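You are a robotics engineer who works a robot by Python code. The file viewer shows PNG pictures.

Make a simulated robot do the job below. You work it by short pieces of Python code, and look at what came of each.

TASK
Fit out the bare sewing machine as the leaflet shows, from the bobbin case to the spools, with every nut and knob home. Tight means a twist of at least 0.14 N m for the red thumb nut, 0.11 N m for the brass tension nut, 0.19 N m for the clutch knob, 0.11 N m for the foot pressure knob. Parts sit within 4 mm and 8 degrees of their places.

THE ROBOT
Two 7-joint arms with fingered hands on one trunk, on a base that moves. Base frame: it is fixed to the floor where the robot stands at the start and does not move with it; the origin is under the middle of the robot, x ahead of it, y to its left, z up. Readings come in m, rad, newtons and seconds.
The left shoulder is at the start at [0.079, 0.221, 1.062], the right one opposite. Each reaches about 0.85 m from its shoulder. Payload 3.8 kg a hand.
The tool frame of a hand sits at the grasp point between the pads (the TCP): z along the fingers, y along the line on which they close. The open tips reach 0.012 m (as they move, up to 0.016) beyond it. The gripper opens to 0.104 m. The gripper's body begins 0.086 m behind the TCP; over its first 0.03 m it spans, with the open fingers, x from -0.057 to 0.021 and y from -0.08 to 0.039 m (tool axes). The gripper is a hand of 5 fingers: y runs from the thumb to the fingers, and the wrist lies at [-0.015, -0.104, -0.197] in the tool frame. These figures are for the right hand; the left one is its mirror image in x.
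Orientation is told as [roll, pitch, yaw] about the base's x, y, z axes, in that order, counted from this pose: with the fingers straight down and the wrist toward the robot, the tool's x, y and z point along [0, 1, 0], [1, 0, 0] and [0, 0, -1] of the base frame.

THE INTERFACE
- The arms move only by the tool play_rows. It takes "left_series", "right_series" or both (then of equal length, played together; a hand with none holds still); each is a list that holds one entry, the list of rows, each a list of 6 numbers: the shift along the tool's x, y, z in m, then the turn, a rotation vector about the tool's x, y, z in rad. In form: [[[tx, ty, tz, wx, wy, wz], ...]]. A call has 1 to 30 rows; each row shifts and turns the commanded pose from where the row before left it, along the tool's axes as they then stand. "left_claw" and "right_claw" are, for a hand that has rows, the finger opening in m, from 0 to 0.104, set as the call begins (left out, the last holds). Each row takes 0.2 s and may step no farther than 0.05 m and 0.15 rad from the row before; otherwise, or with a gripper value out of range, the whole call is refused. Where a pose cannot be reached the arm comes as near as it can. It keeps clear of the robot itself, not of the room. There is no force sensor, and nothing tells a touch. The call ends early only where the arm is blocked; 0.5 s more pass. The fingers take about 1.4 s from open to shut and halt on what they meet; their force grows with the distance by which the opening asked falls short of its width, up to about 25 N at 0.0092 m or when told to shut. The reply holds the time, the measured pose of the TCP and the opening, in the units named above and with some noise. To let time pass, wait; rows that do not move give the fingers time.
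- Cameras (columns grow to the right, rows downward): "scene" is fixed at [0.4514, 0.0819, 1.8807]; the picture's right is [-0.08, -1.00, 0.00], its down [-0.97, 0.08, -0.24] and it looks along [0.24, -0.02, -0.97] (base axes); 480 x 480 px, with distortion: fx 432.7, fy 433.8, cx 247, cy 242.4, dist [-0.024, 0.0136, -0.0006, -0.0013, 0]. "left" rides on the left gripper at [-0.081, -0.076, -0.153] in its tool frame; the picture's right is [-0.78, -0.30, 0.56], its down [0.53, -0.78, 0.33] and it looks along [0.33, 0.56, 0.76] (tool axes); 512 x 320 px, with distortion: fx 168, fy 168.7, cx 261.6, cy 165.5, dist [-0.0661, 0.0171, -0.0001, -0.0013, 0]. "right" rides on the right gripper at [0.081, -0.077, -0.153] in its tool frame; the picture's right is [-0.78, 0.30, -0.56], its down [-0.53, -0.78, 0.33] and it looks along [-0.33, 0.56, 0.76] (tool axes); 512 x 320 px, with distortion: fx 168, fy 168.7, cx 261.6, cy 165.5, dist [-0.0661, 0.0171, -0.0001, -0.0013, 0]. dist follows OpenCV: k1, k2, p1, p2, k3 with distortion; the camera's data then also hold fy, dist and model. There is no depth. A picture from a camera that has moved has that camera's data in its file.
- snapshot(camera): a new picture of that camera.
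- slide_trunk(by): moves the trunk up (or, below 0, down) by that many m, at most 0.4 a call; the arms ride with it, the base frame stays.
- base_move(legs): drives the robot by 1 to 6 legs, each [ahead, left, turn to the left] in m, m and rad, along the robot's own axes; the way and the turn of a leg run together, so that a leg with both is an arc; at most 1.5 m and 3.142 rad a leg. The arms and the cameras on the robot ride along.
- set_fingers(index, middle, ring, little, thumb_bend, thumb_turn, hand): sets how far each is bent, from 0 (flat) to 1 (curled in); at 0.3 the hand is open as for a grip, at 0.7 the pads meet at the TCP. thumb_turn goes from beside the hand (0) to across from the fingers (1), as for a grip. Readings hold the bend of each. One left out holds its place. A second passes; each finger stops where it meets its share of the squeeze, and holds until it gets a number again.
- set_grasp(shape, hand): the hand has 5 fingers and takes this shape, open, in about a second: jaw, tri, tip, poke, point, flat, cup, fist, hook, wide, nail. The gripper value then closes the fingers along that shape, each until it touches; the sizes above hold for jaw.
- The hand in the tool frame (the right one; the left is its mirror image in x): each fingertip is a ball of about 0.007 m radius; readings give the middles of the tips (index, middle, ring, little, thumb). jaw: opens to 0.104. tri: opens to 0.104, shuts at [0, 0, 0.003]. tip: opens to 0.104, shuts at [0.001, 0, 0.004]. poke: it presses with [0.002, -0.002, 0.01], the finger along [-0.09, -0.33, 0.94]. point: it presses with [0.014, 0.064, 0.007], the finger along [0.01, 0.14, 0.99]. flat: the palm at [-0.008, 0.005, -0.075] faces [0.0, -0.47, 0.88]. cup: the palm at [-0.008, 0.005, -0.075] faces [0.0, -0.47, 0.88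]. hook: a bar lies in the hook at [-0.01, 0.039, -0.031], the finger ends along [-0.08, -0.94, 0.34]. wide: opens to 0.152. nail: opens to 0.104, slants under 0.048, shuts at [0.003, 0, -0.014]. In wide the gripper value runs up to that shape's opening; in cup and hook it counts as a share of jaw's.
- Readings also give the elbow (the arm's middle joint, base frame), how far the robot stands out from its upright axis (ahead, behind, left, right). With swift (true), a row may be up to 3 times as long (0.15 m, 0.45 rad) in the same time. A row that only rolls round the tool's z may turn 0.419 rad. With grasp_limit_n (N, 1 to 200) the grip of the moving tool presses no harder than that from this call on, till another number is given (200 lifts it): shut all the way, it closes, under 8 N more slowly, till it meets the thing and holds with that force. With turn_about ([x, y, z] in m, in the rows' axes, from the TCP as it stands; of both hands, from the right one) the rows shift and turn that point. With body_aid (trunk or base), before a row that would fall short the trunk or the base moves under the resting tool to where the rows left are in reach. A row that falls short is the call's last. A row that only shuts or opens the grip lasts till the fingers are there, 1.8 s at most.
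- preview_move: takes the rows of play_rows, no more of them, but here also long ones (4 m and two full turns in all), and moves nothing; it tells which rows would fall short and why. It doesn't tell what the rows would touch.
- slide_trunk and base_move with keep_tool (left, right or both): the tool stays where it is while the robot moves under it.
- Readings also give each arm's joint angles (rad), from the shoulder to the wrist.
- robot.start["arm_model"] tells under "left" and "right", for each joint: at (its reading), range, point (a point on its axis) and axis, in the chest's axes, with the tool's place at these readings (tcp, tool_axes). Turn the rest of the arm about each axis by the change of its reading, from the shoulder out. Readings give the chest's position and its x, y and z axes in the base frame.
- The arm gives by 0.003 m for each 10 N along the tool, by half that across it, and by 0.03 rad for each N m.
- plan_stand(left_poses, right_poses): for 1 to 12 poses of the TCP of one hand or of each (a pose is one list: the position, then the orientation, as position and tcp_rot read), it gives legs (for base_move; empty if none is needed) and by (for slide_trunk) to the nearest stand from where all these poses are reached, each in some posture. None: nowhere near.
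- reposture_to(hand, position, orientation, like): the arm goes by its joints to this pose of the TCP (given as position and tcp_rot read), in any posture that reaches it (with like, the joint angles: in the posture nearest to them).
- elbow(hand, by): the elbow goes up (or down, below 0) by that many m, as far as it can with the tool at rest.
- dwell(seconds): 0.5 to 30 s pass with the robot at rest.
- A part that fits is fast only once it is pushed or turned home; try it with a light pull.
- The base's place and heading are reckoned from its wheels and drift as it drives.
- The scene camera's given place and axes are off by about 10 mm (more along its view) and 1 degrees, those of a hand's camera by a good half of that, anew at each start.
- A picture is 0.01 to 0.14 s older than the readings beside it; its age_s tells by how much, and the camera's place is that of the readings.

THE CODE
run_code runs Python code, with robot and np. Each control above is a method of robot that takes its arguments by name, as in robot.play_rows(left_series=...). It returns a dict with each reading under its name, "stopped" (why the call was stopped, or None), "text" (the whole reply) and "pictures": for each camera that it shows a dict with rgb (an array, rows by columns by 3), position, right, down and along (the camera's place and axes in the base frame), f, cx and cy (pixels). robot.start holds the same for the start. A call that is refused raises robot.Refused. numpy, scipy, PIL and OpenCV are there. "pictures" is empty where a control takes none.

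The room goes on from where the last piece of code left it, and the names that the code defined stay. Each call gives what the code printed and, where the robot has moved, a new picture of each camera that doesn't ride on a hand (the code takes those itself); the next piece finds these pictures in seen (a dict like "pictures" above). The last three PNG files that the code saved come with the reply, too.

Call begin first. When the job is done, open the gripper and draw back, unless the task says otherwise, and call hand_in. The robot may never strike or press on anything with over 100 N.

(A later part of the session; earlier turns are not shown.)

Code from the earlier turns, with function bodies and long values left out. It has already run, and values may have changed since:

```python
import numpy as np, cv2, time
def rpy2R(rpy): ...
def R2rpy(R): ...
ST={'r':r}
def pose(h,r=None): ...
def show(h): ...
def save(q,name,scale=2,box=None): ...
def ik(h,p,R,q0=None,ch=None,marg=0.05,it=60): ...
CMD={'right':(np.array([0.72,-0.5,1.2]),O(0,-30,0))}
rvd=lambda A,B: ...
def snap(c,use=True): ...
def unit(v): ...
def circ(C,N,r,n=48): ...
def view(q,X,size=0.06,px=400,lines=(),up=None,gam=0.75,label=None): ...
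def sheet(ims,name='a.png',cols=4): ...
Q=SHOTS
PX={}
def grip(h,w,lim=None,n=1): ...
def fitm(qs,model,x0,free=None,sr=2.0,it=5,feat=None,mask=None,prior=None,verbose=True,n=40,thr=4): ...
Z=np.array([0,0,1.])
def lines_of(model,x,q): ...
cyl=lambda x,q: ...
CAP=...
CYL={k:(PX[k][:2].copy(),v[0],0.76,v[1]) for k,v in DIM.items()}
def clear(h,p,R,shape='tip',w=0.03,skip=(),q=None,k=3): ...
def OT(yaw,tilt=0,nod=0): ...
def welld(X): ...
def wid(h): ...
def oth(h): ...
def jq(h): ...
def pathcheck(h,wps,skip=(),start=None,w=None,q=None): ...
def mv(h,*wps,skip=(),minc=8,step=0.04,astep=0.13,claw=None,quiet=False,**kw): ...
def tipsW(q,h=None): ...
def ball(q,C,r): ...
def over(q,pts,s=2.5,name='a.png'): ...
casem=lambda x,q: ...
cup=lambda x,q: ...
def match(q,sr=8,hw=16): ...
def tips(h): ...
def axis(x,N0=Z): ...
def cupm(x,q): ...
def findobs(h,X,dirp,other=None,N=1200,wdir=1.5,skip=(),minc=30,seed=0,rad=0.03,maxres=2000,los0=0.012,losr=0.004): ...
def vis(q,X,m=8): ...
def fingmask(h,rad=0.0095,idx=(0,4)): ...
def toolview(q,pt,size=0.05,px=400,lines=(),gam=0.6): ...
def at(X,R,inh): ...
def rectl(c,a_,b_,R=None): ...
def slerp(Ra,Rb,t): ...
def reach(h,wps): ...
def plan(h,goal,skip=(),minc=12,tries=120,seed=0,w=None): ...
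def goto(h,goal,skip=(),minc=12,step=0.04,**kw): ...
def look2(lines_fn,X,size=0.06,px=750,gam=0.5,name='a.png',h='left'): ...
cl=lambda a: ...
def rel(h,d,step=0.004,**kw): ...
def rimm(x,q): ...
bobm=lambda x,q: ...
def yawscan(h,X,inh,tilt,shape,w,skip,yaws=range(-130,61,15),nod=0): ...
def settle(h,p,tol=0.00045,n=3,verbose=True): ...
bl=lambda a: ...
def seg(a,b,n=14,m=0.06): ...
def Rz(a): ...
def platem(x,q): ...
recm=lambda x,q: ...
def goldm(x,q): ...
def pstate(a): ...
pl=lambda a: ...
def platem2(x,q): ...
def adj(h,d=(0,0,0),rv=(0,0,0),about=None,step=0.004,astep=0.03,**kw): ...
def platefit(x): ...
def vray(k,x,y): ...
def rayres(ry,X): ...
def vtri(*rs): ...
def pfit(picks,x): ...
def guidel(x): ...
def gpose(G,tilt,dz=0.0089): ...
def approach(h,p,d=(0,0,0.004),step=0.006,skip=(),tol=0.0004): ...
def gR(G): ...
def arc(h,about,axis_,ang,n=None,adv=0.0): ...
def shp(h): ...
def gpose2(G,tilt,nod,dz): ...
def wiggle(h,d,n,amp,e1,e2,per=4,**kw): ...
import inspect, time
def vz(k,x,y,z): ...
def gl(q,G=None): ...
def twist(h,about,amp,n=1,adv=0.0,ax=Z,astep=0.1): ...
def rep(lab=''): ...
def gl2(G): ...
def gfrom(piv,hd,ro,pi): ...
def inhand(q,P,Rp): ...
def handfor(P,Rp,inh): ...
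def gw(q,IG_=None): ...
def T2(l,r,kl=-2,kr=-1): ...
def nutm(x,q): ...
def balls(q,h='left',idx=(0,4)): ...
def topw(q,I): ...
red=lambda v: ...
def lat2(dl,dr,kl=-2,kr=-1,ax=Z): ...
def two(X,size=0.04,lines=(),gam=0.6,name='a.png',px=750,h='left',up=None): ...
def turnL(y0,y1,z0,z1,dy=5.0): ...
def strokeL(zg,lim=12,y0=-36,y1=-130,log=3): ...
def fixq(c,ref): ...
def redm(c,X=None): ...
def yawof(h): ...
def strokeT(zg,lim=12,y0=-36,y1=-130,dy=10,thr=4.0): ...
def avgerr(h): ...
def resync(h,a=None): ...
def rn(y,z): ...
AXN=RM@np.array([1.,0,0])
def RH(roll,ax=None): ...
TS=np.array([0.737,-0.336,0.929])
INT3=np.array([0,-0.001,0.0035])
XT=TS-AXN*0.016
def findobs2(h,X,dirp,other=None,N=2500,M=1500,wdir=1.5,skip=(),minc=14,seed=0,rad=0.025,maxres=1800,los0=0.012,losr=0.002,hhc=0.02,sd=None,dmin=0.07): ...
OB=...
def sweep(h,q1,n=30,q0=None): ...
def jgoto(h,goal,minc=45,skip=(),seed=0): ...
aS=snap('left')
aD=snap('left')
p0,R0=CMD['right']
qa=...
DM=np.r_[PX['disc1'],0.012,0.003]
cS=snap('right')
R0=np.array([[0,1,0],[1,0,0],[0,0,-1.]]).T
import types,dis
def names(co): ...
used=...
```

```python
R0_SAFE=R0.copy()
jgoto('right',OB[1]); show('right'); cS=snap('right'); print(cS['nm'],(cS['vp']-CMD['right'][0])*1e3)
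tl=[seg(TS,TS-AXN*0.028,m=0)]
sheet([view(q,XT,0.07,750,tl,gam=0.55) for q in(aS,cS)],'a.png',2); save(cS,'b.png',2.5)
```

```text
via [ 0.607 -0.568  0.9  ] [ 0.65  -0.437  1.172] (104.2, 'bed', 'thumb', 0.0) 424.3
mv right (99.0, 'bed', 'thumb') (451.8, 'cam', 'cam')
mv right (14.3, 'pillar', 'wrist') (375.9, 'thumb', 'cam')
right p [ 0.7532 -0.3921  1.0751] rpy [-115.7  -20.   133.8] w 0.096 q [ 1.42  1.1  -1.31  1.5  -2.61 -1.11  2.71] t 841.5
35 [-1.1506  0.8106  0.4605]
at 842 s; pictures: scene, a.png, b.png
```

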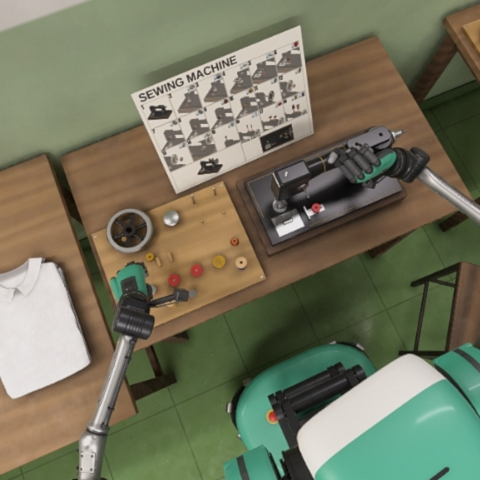

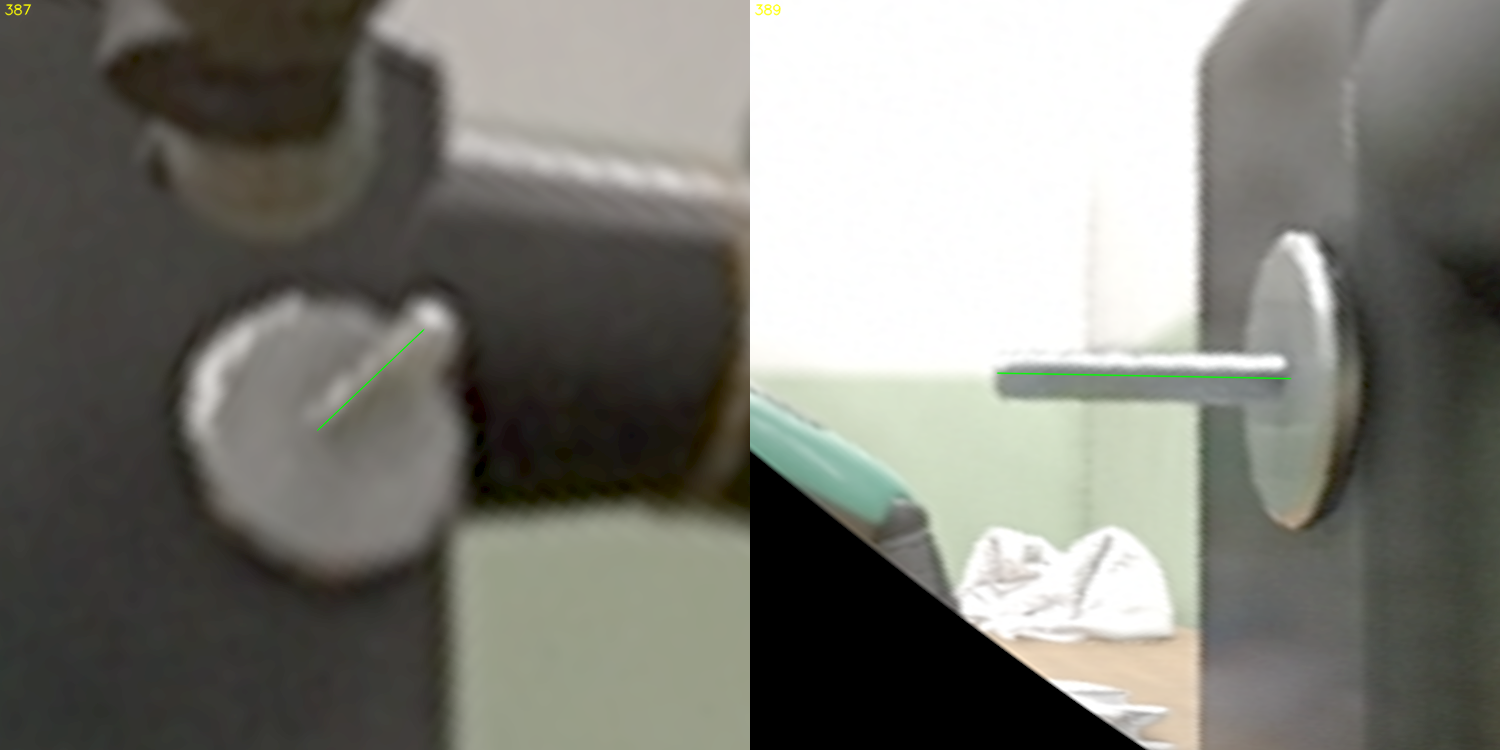

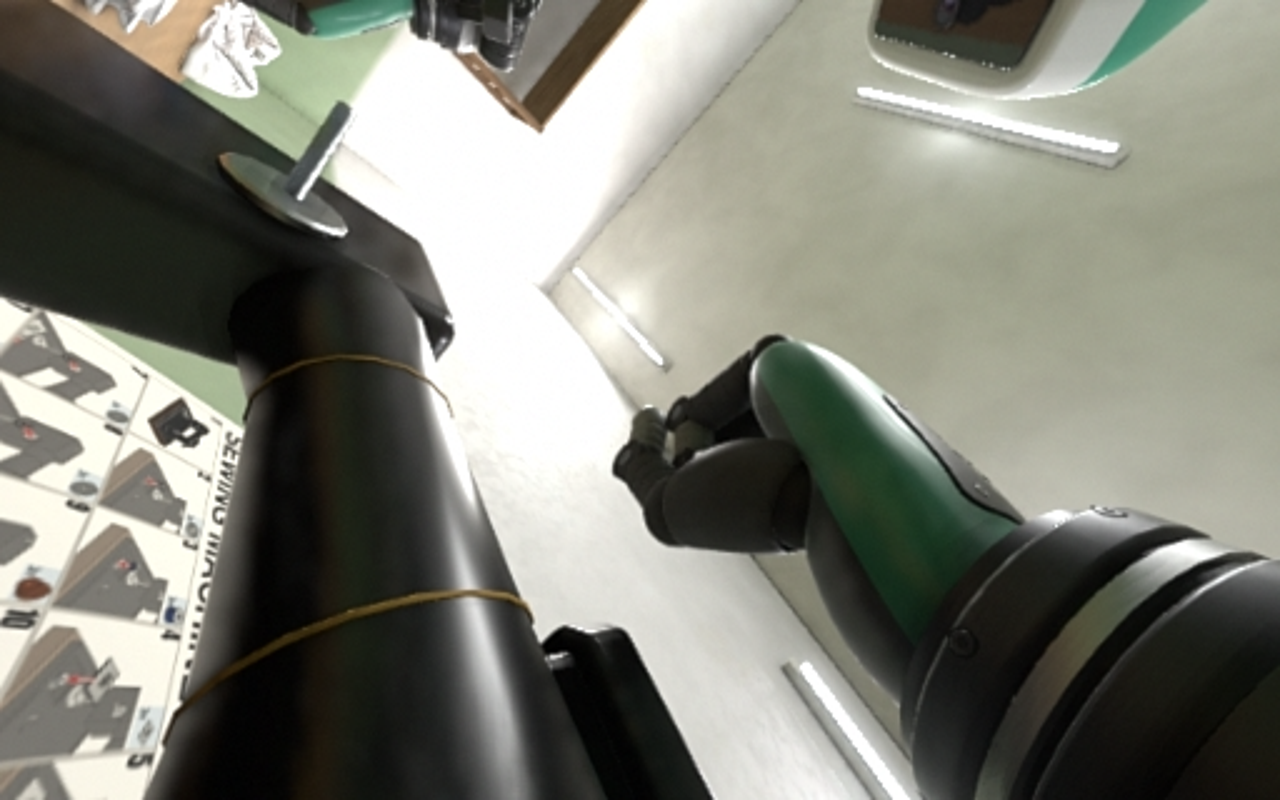

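```python
print(T2((326,436),(543,380)),T2((431,324),(251,373)))
rows_=[]
for k in ('disc1','disc2','spring','brassnut'):
    qs=sorted([q for q in Q if q['cam']!='scene' and vis(q,PX[k],12)],key=lambda q:np.linalg.norm(q['position']-PX[k])*(0.6+abs(unit(q['position']-PX[k])[2])))
    sel=[]
    for q in qs:
        if all(np.linalg.norm(q['position']-s['position'])>0.03 for s in sel): sel.append(q)
        if len(sel)==5: break
    rows_+=[view(q,PX[k],0.045,300,[[PX[k]]],gam=0.8) for q in sel]
sheet(rows_,'a.png',5)
```

```text
(array([ 0.737 , -0.337 ,  0.9286]), array([0.119, 0.119])) (array([ 0.7091, -0.3365,  0.9293]), array([0.3973, 0.3973]))
at 842 s; pictures: a.png
```

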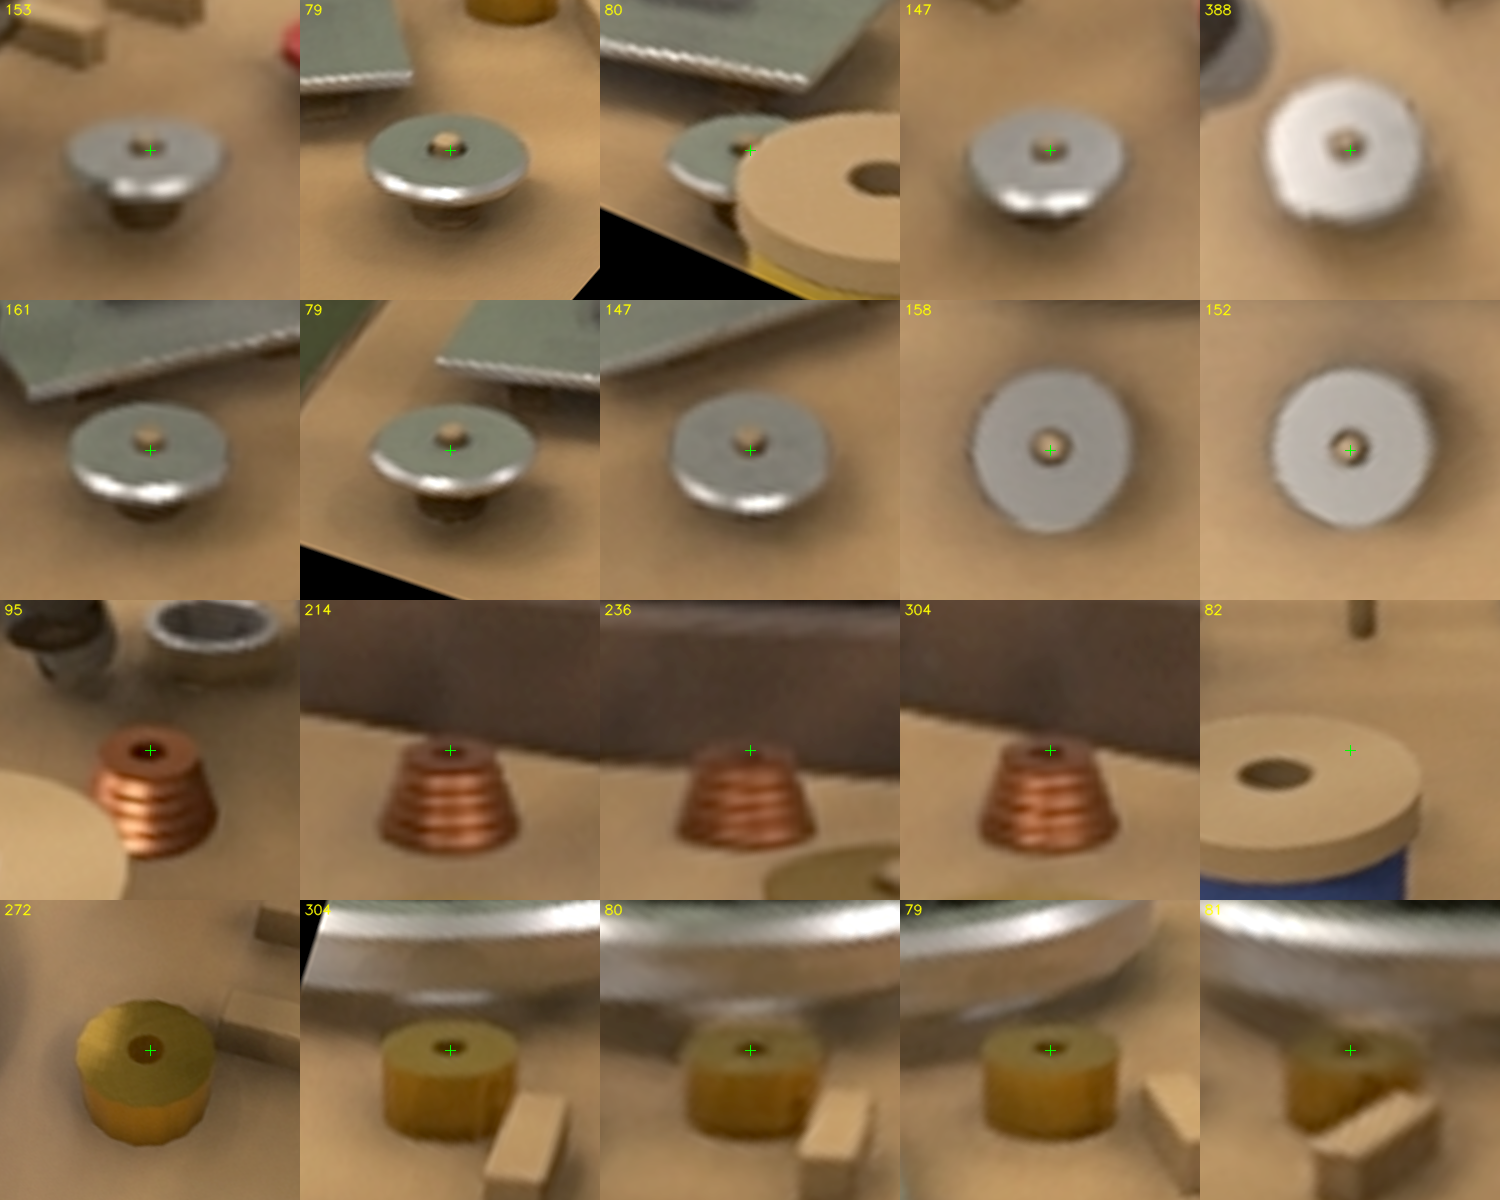

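```python
TS=np.array([0.737,-0.3368,0.9289]); TLEN=0.028
discm=lambda x,q:[(circ(x[:3],axis(x[5:7]) if len(x)>5 else Z,x[3]-0.0008),'hull',0),(circ(x[:3]-(axis(x[5:7]) if len(x)>5 else Z)*x[4]/2,axis(x[5:7]) if len(x)>5 else Z,x[3]),'hull',0),(circ(x[:3]-(axis(x[5:7]) if len(x)>5 else Z)*x[4],axis(x[5:7]) if len(x)>5 else Z,x[3]-0.0008),'hull',0)]
grey=lambda v:(v[...,0]-v[...,2])/(v.sum(-1)+30)*600
D1=fitm([Q[i] for i in (153,79,147,152,158)],discm,np.r_[PX['disc1'],0.012,0.0026],free=[0,1,2,3],feat=grey,sr=2)
D2=fitm([Q[i] for i in (161,79,147,152,158)],discm,np.r_[PX['disc2']+[0,0,0.001],0.012,0.0026],free=[0,1,2,3],feat=grey,sr=2)
sheet([view(Q[i],D1[:3],0.036,300,lines_of(discm,D1,Q[i]),gam=0.8) for i in (153,79,147,152,388)]+[view(Q[i],D2[:3],0.036,300,lines_of(discm,D2,Q[i]),gam=0.8) for i in (161,79,147,152,388)],'a.png',5)
print([Q[i]['nm'] for i in (153,79,147,152,158,161)])
yawscan('left',D1[:3]-[0,0,0.0013],INT3,0,'tri',0.034,('disc1',),yaws=range(-90,31,15))
```

```text
fit [0.6888 0.0916 0.7857 0.0122 0.0026] n 258 med px 0.23
fit [0.6895 0.1529 0.7853 0.0123 0.0026] n 254 med px 0.29
[69, 60, 59, 0, 34, 72]
-90 [(5.6, 'felt2', 'index'), (13.2, 'disc2', 'thumb')] ik 0.0001 [ 1.47  1.02 -1.29  1.32  2.04 -1.35 -1.39]
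-75 [(3.5, 'felt2', 'index'), (15.0, 'disc2', 'thumb')] ik 0.0000 [ 1.44  1.12 -1.3   1.46  2.   -1.16 -1.13]
-60 [(6.8, 'felt2', 'index'), (19.8, 'disc2', 'thumb')] ik 0.0000 [ 1.43  1.2  -1.32  1.6   1.89 -0.99 -0.82]
-45 [(13.9, 'felt2', 'index'), (26.4, 'disc2', 'thumb')] ik 0.0000 [ 1.43  1.27 -1.34  1.73  1.7  -0.85 -0.44]
-30 [(22.6, 'felt2', 'index'), (28.9, 'cream', 'thumb')] ik 0.0002 [ 1.43  1.3  -1.36  1.84  1.42 -0.8   0.01]
-15 [(23.7, 'yellow', 'thumb'), (30.1, 'felt2', 'index')] ik 0.0000 [ 1.42  1.31 -1.35  1.92  1.14 -0.85  0.48]
0 [(14.7, 'yellow', 'thumb'), (30.3, 'brassnut', 'index')] ik 0.0000 [ 1.42  1.28 -1.36  1.98  0.92 -0.99  0.87]
15 [(7.0, 'yellow', 'thumb'), (32.3, 'disc2', 'mid')] ik 0.0000 [ 1.42  1.22 -1.37  2.    0.79 -1.18  1.19]
30 [(2.7, 'yellow', 'thumb'), (24.9, 'disc2', 'mid')] ik 0.0000 [ 1.43  1.14 -1.36  1.99  0.73 -1.39  1.44]
at 842 s; pictures: a.png
```

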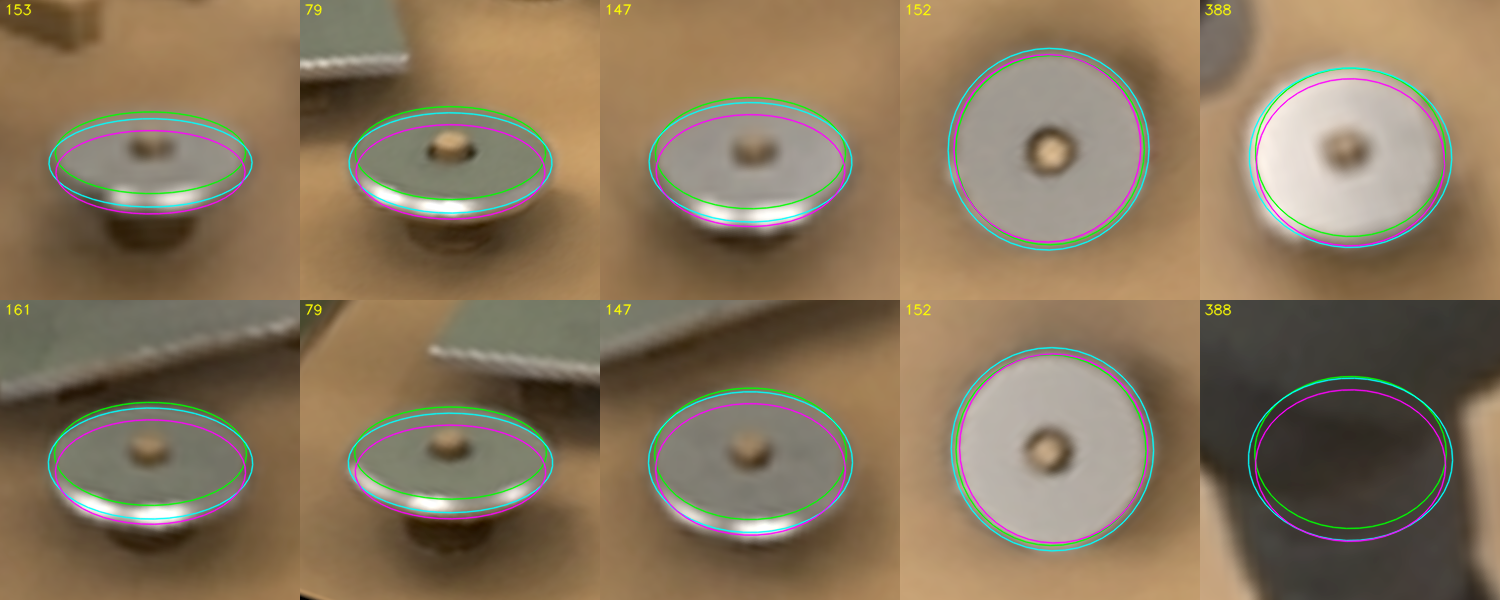

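```python
D1[2]=0.7853; D2[2]=0.7852
def avgpose(h,n=3):
    "mean of several pictures' pose estimates"
    return snap(h)
INDISC=np.array([0,0.0004,0.0036])
Rg=OT(-25); pg=at(D1[:3]-[0,0,0.0016],Rg,INDISC)
mv('left',(pg+[0,0,0.03],Rg),(pg+[0,0,0.012],Rg),skip=('disc1',),step=0.02)
a=approach('left',pg+[0,0,0.002]); 
sheet([view(a,D1[:3],0.06,750,l,gam=0.8) for l in ((),lines_of(discm,D1,a)+balls(a,'left',(0,1,4)))],'a.png',2); print((tips('left')*1e3).round(1),(a['vp']-pg)*1e3)
```

```text
mv left (14.3, 'board', 'index') (385.9, 'cam', 'thumb')
settle err mm [ 0.28 -0.09  0.31] nm 0 it 2
[[ -9.3  24.    4. ]
 [  9.2  24.9   4.1]
 [ 24.9  -7.6 -54.7]
 [ 35.5  -7.7 -62.2]
 [ -0.2 -24.5   3. ]] [-0.2771  0.0878  1.688 ]
at 845 s; pictures: scene, a.png
```

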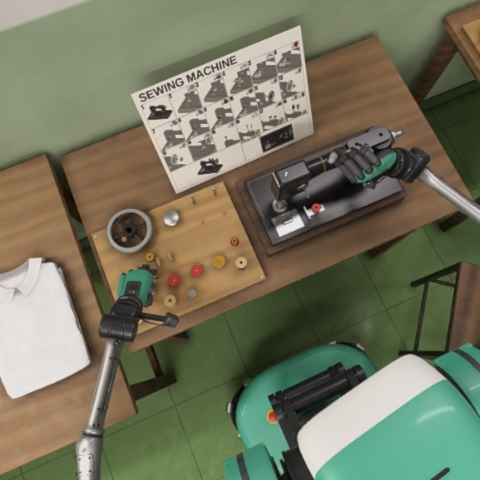

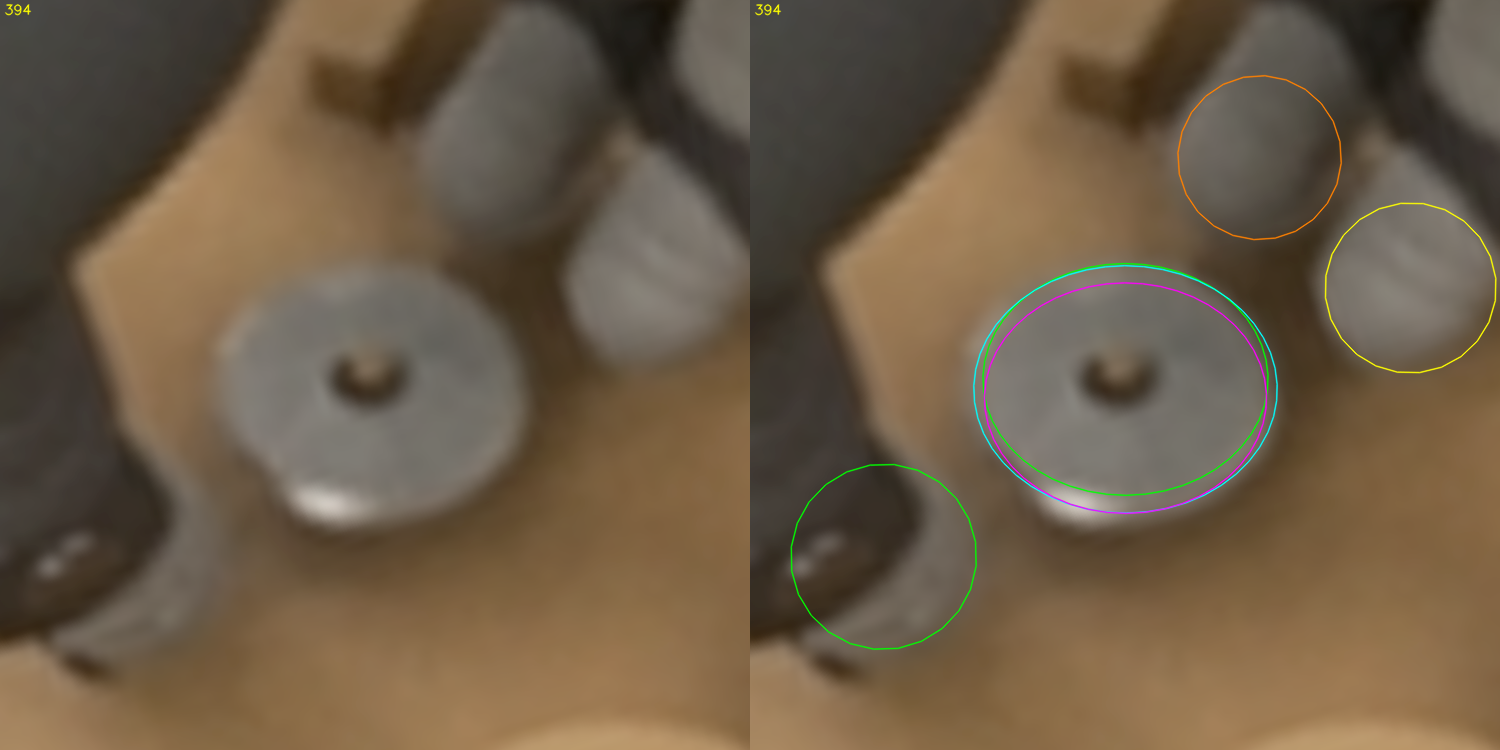

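```python
rel('left',[0,0.0003,-0.002],step=0.002); a=snap('left'); print((a['vp']-pg)*1e3)
grip('left',0.0,7); b=snap('left'); print(ST['r']['left_grip_width'],(tips('left')[[0,1,4]]*1e3).round(1).ravel())
rel('left',[0,0,0.008],step=0.002); c=snap('left'); print(ST['r']['left_grip_width'],(tips('left')[[0,1,4]]*1e3).round(1).ravel(),(c['vp']-pg)*1e3)
sheet([view(q,D1[:3]+[0,0,0.002],0.05,500,lines_of(discm,D1+np.r_[0,0,q['vp'][2]-a['vp'][2],0,0],q)[:1],gam=0.8) for q in (a,b,c)],'a.png',3)
```

```text
[1.07   0.5335 0.635 ]
0.0181 [ -8.9  15.8   4.7   8.2  16.    4.3   0.  -15.6   2.2]
0.0168 [ -9.   15.7   4.7   8.2  16.    4.3   0.  -15.6   2.2] [ 0.119  -0.2821  8.6267]
at 848 s; pictures: scene, a.png
```

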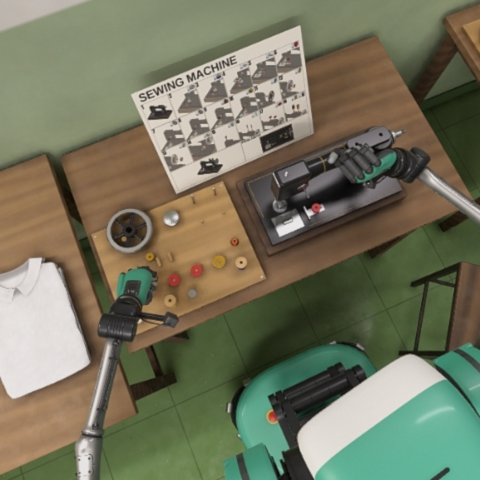

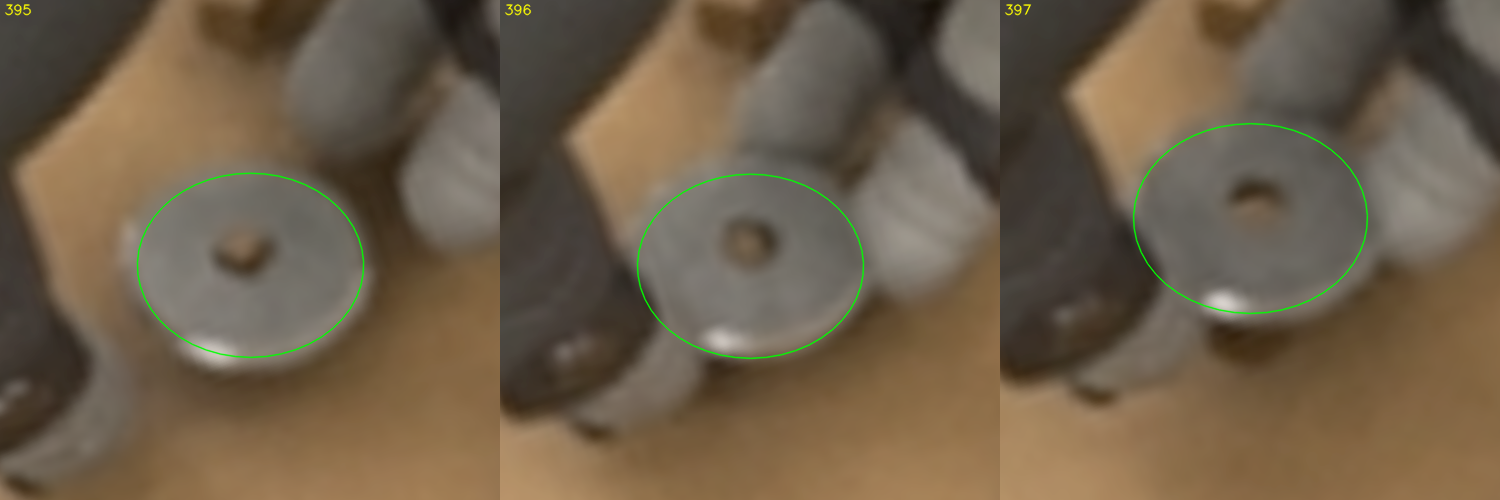

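```python
CYL['disc1']=(D1[:2].copy(),0.006,0.76,0.787)
IND=np.array([0,0.0008,0.003])
TIP=TS-AXN*TLEN
def tpose(dn,ro=90,inh=None):
    R=RH(ro); return at(TS-AXN*dn,R,IND if inh is None else inh),R
mv('left',(CMD['left'][0]+[0,0,0.07],None),skip=('disc1',),step=0.02)
goto('left',tpose(0.075),step=0.03,astep=0.09); print(resync('left'))
mv('left',tpose(0.038),step=0.01,skip=('tstud',)); settle('left',tpose(0.038)[0])
def tlines(q): return [seg(TS,TS-AXN*0.05,m=0),circ(TIP,AXN,0.0022)]
a,c=two(TIP-AXN*0.003,0.055,tlines)
```

```text
mv left (25.0, 'board', 'index') (423.9, 'cam', 'thumb')
mv left (37.3, 'tstud', 'mid') (83.7, 'little', 'palm')
(array([ 1.3, -1.2, -1.6]), array([ 0.0001, -0.0017, -0.0029]))
mv left (30.2, 'tbase', 'thumb') (66.6, 'little', 'palm')
settle err mm [ 0.01  0.23 -0.31] nm 70 it 0
nm 70 34 vp-cmd [-0.  -0.2  0.3] w 0.016 [ -9.   15.7   4.7   0.  -15.6   2.2]
at 855 s; pictures: scene, a.png
```

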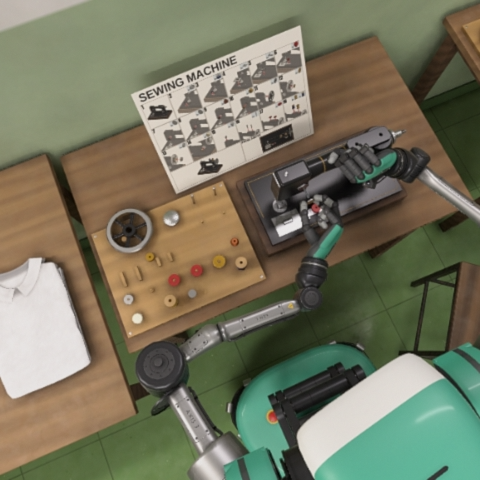

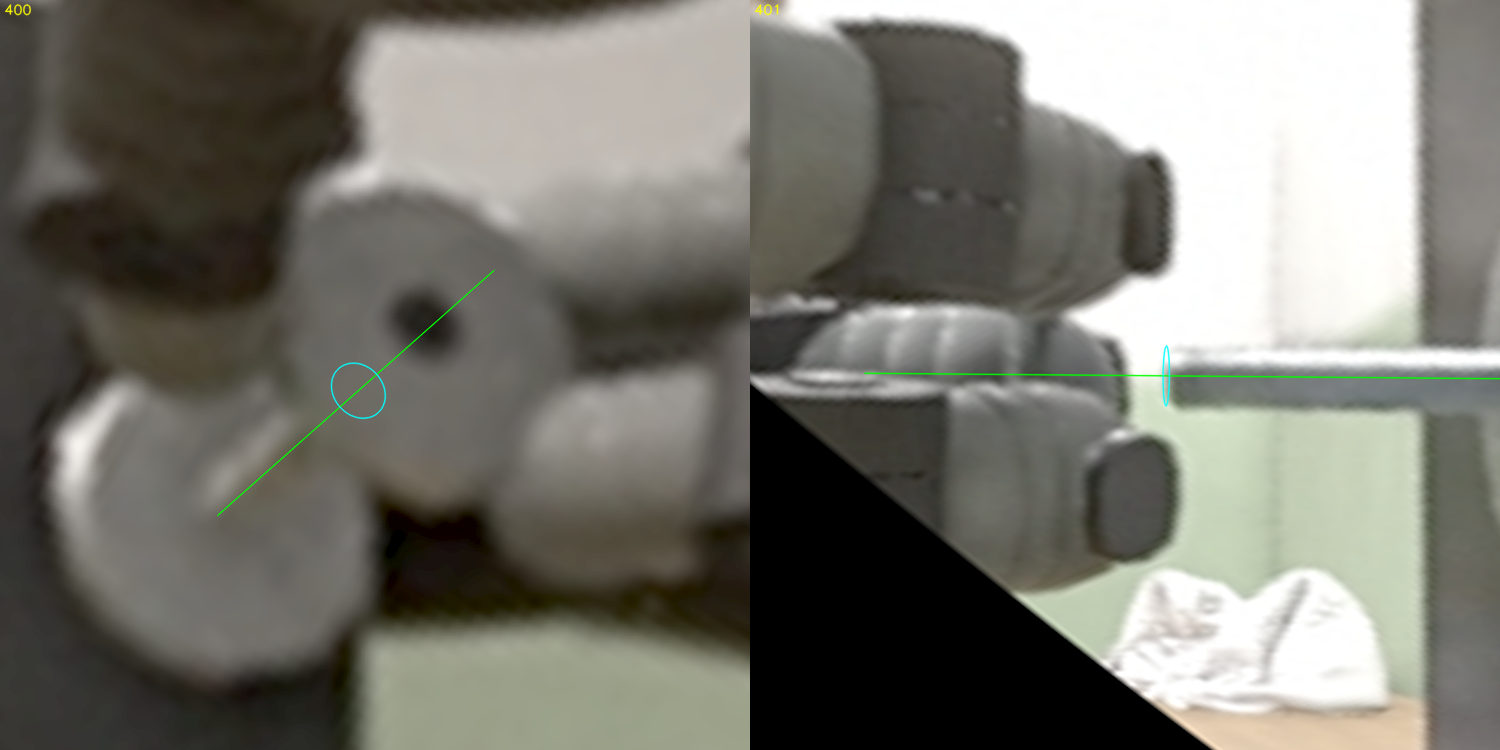

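```python
a90=a
mv('left',*[tpose(0.038,ro) for ro in (105,120,135,150,165)],skip=('tstud',),astep=0.1); settle('left',tpose(0.038,165)[0])
a,c=two(TIP-AXN*0.003,0.055,tlines)
```

```text
mv left (30.2, 'tbase', 'index') (66.6, 'little', 'palm')
settle err mm [-0.27 -0.02  0.11] nm 87 it 1
nm 87 34 vp-cmd [-0.1 -0.4  0.6] w 0.016 [ -9.   15.7   4.7   0.  -15.6   2.2]
at 860 s; pictures: scene, a.png
```

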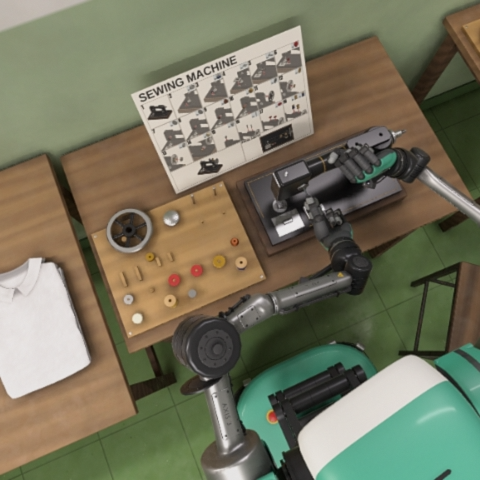

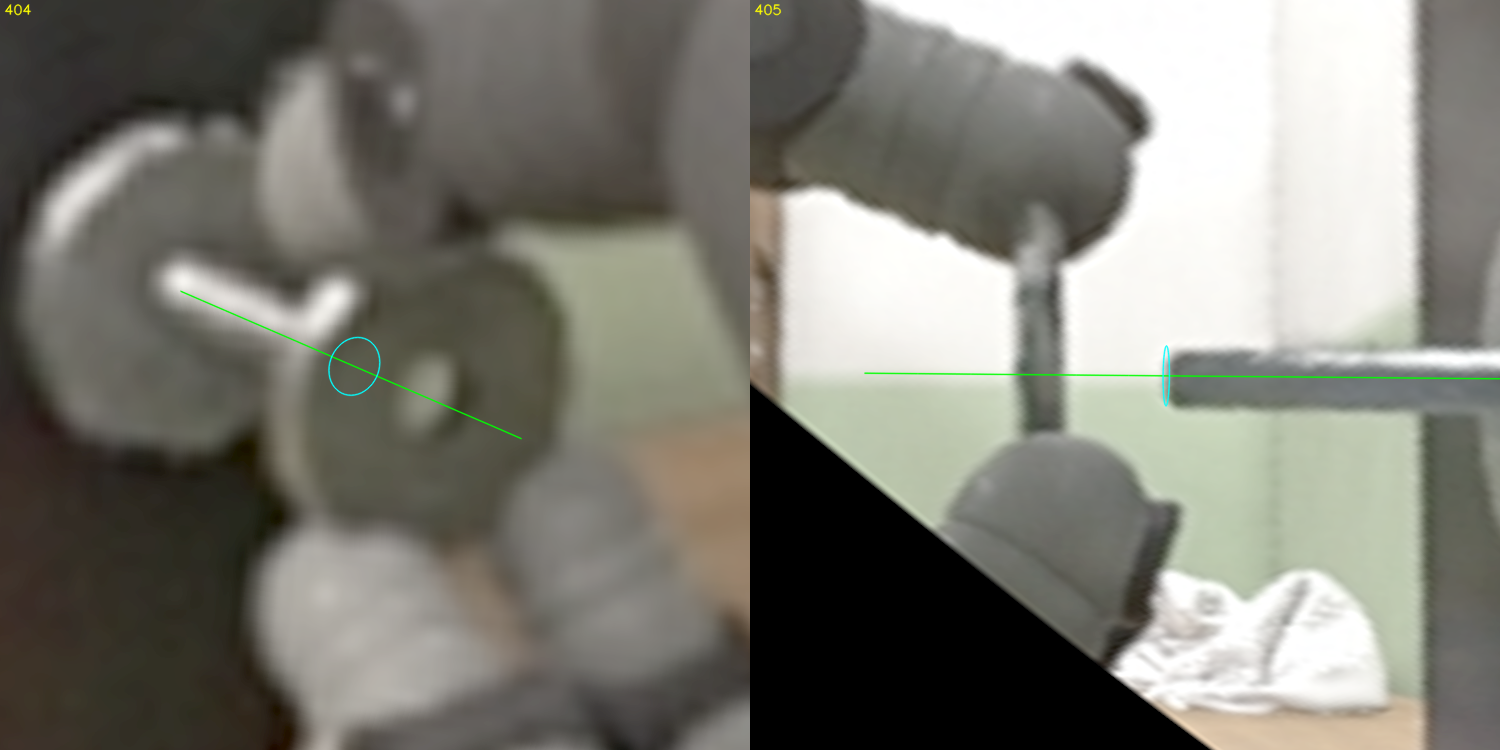

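```python
p_,R_=tpose(0.038,165); pz=np.array([0,0,-0.0004])
rel('left',AXN*0.006+pz,step=0.002); settle('left',p_+AXN*0.006+pz,tol=0.0003)
a1=snap('left'); c1=snap('right')
rel('left',AXN*0.0055,step=0.001)
a,c=two(TIP,0.055,())
sheet([view(q,TIP,0.055,750,tlines(q),gam=0.6) for q in(a1,c1)],'b.png',2)
```

```text
settle err mm [0.32 0.04 0.08] nm 87 it 3
nm 87 34 vp-cmd [ 0.  -0.4  0.7] w 0.0174 [ -9.   15.7   4.7  -0.2 -16.3   2.9]
at 863 s; pictures: scene, a.png, b.png
```

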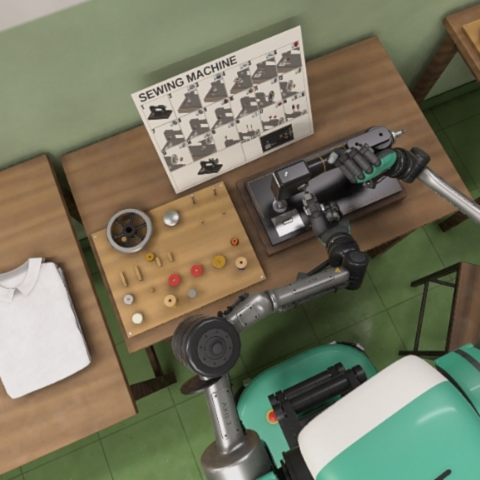

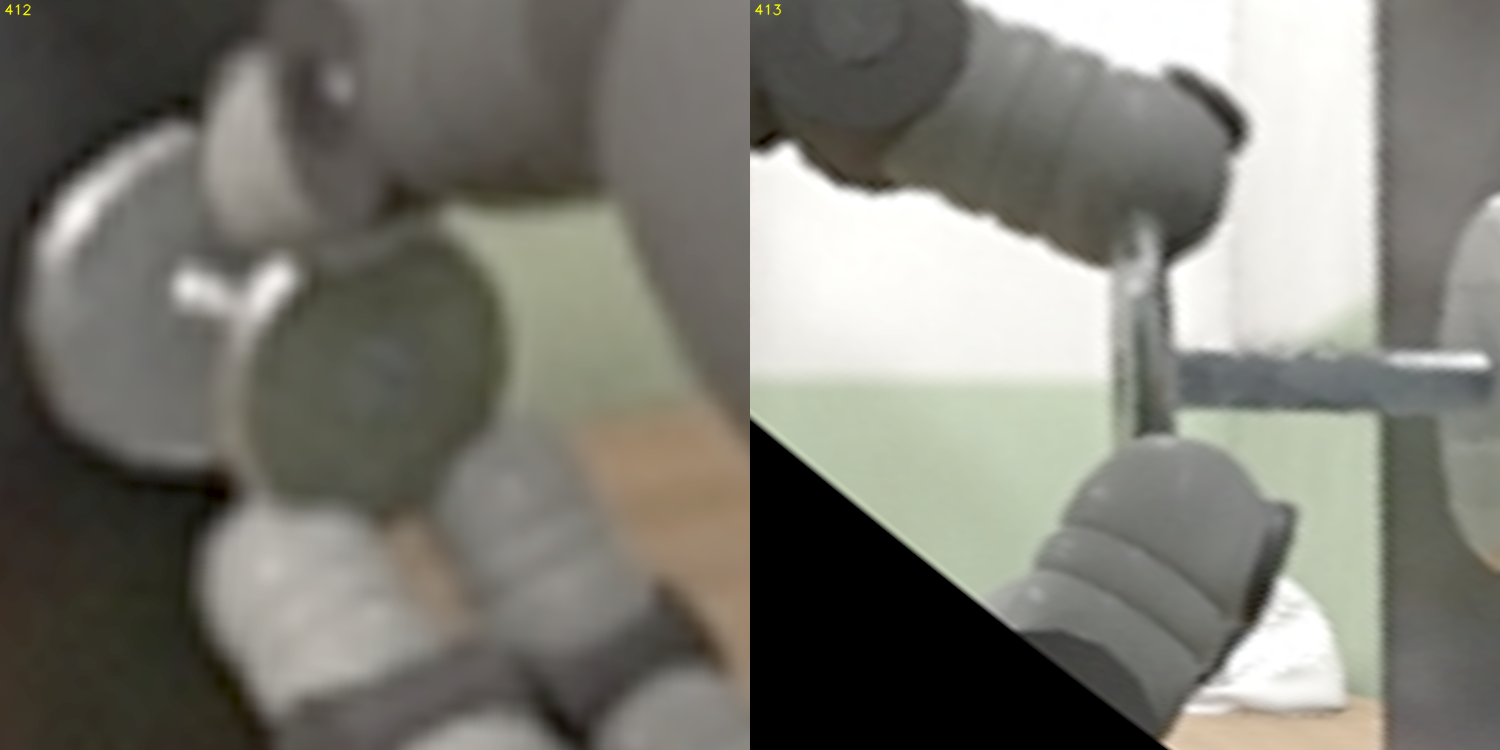

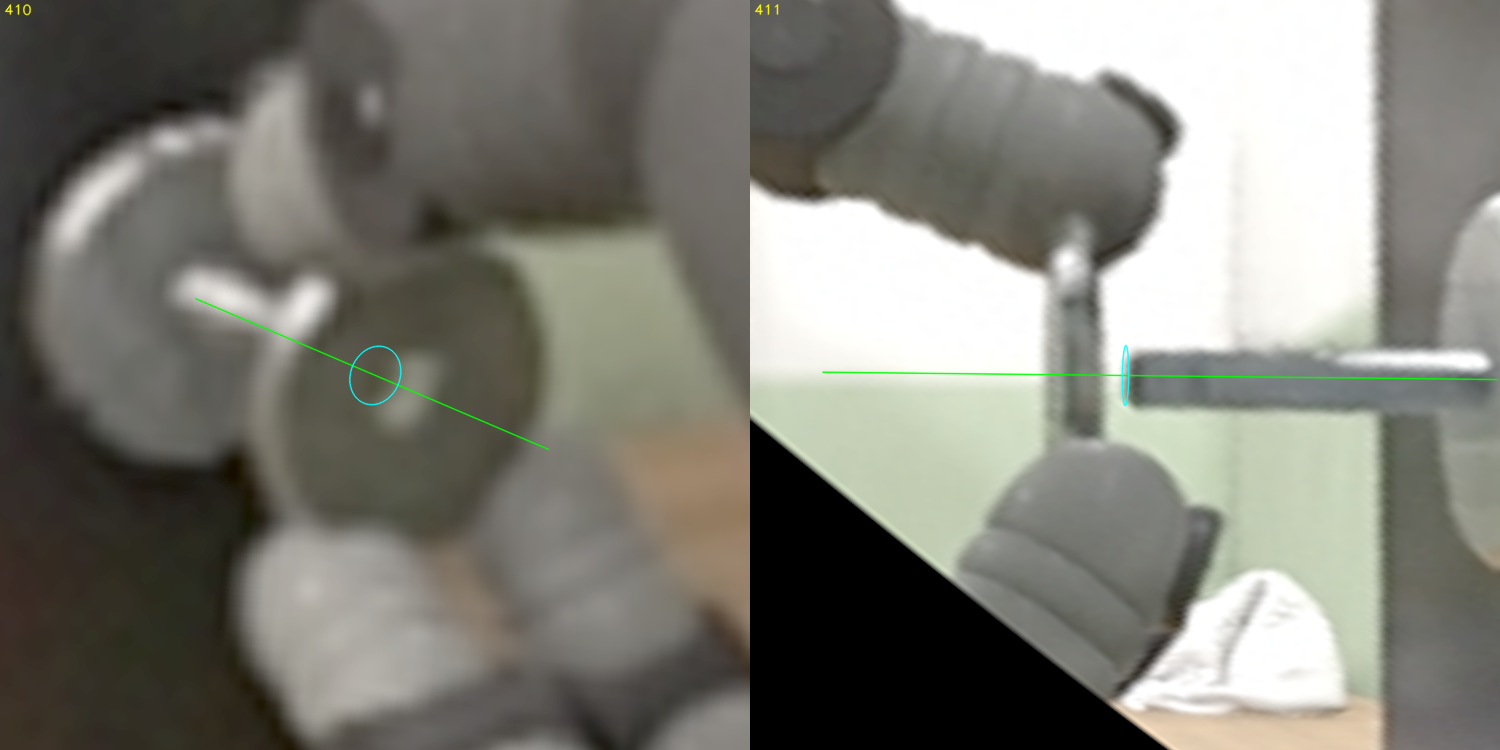

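```python
for i in range(3):
    rel('left',AXN*0.0055,step=0.0015); a=snap('left'); e=a['vp']-CMD['left'][0]; print(e*1e3,ST['r']['left_grip_width'])
    if e[0]<-0.002: break
a,c=two(TS-AXN*0.012,0.06,())
```

```text
[-0.358  -0.4189  0.2087] 0.0174
[ 0.0376 -0.3253  0.1939] 0.0174
[-0.1108  0.2193  0.9855] 0.0174
nm 87 34 vp-cmd [-0.1  0.2  1. ] w 0.0174 [ -9.   15.7   4.7  -0.2 -16.3   2.9]
at 867 s; pictures: scene, a.png
```

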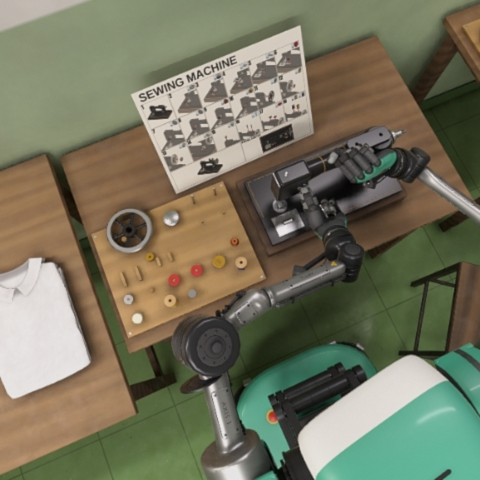

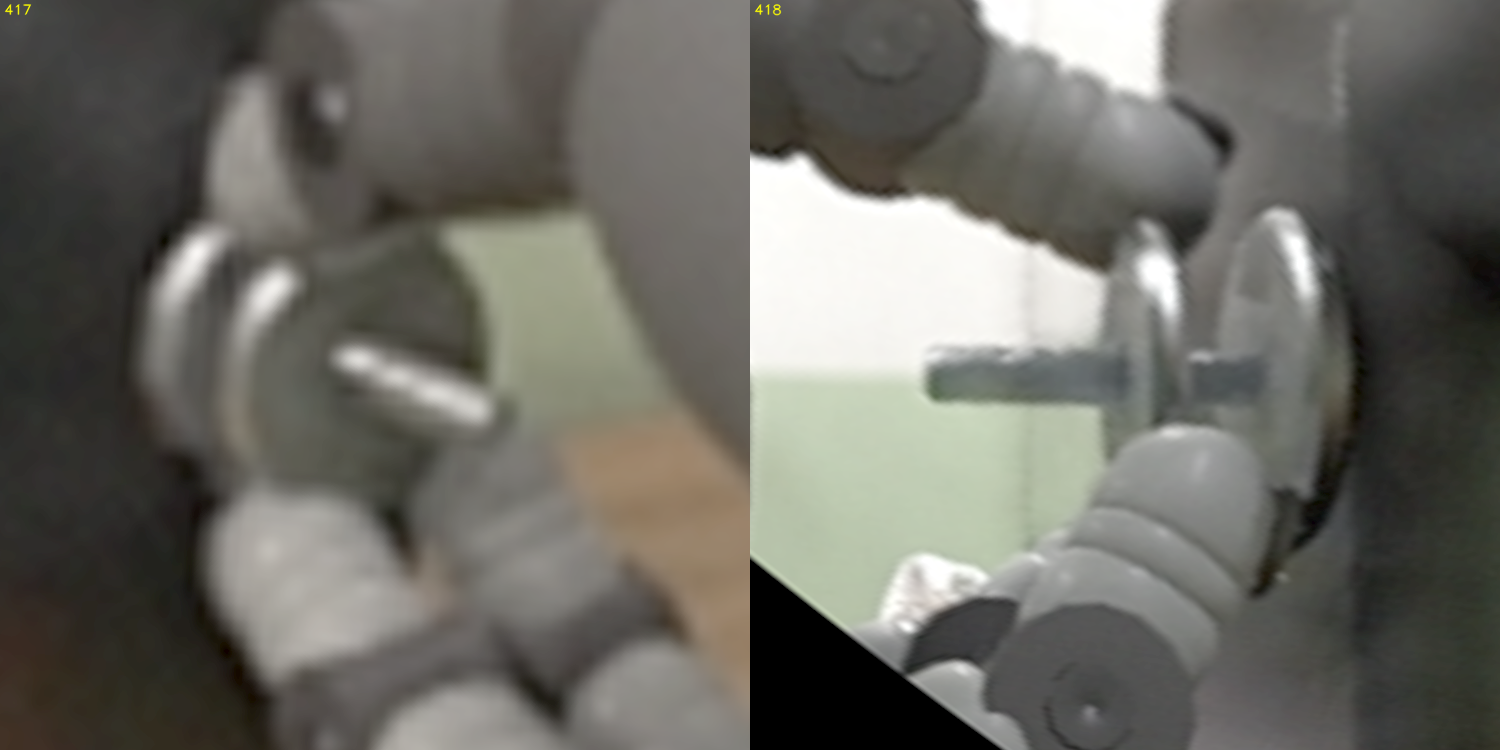

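```python
rel('left',AXN*0.002,step=0.001)
grip('left',0.028,n=2); rel('left',-AXN*0.013,step=0.003); grip('left',0.009,n=2); c1=snap('right')
rel('left',AXN*0.0105,step=0.0015); a=snap('left'); c2=snap('right'); print((a['vp']-CMD['left'][0])*1e3,(tips('left')[[0,1,4]]*1e3).round(1).ravel())
rel('left',-AXN*0.012,step=0.003); c3=snap('right')
sheet([view(q,TS-AXN*0.01,0.05,500,gam=0.6) for q in(c1,c2,c3)],'a.png',3)
```

```text
[-1.3996 -0.4641  0.9099] [ -9.2  10.7   4.3   8.6  10.9   2.9   0.2 -12.    3.3]
at 875 s; pictures: scene, a.png
```

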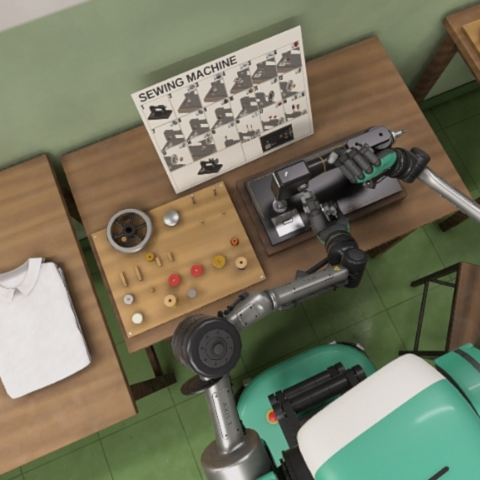

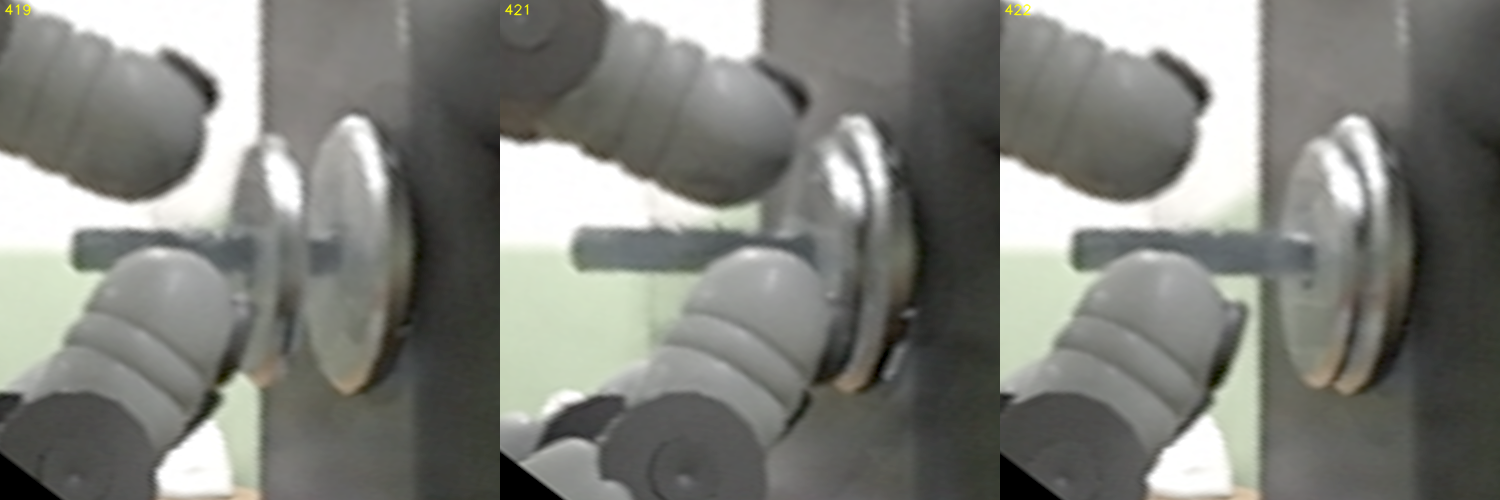

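```python
grip('left',0.02); rel('left',-AXN*0.05,step=0.01); grip('left',0.034)
CAP['tdisc']=(list(TS-AXN*0.003),list(TS),0.012)
yawscan('left',D2[:3]-[0,0,0.0013],INT3,0,'tri',0.034,('disc2',),yaws=range(-75,16,15))
```

```text
-75 [(11.6, 'disc1', 'index'), (34.1, 'cream', 'thumb')] ik 0.0001 [ 1.78  1.17 -1.72  1.34  2.24 -1.16 -1.34]
-60 [(15.0, 'disc1', 'index'), (27.8, 'cream', 'thumb')] ik 0.0001 [ 1.77  1.26 -1.71  1.49  2.13 -0.98 -1.04]
-45 [(20.9, 'cream', 'thumb'), (22.3, 'disc1', 'index')] ik 0.0001 [ 1.76  1.34 -1.71  1.63  1.94 -0.83 -0.68]
-30 [(14.1, 'cream', 'thumb'), (31.1, 'disc1', 'index')] ik 0.0000 [ 1.75  1.39 -1.7   1.75  1.66 -0.74 -0.23]
-15 [(8.7, 'cream', 'thumb'), (38.5, 'disc1', 'index')] ik 0.0001 [ 1.72  1.41 -1.66  1.85  1.34 -0.76  0.27]
0 [(6.0, 'cream', 'thumb'), (45.6, 'disc1', 'index')] ik 0.0000 [ 1.68  1.4  -1.63  1.92  1.06 -0.86  0.72]
15 [(6.8, 'cream', 'thumb'), (45.7, 'disc1', 'thumb')] ik 0.3793 [ 2.01  0.22 -2.42  2.36  0.92 -1.86 -2.85]
at 879 s; pictures: scene
```

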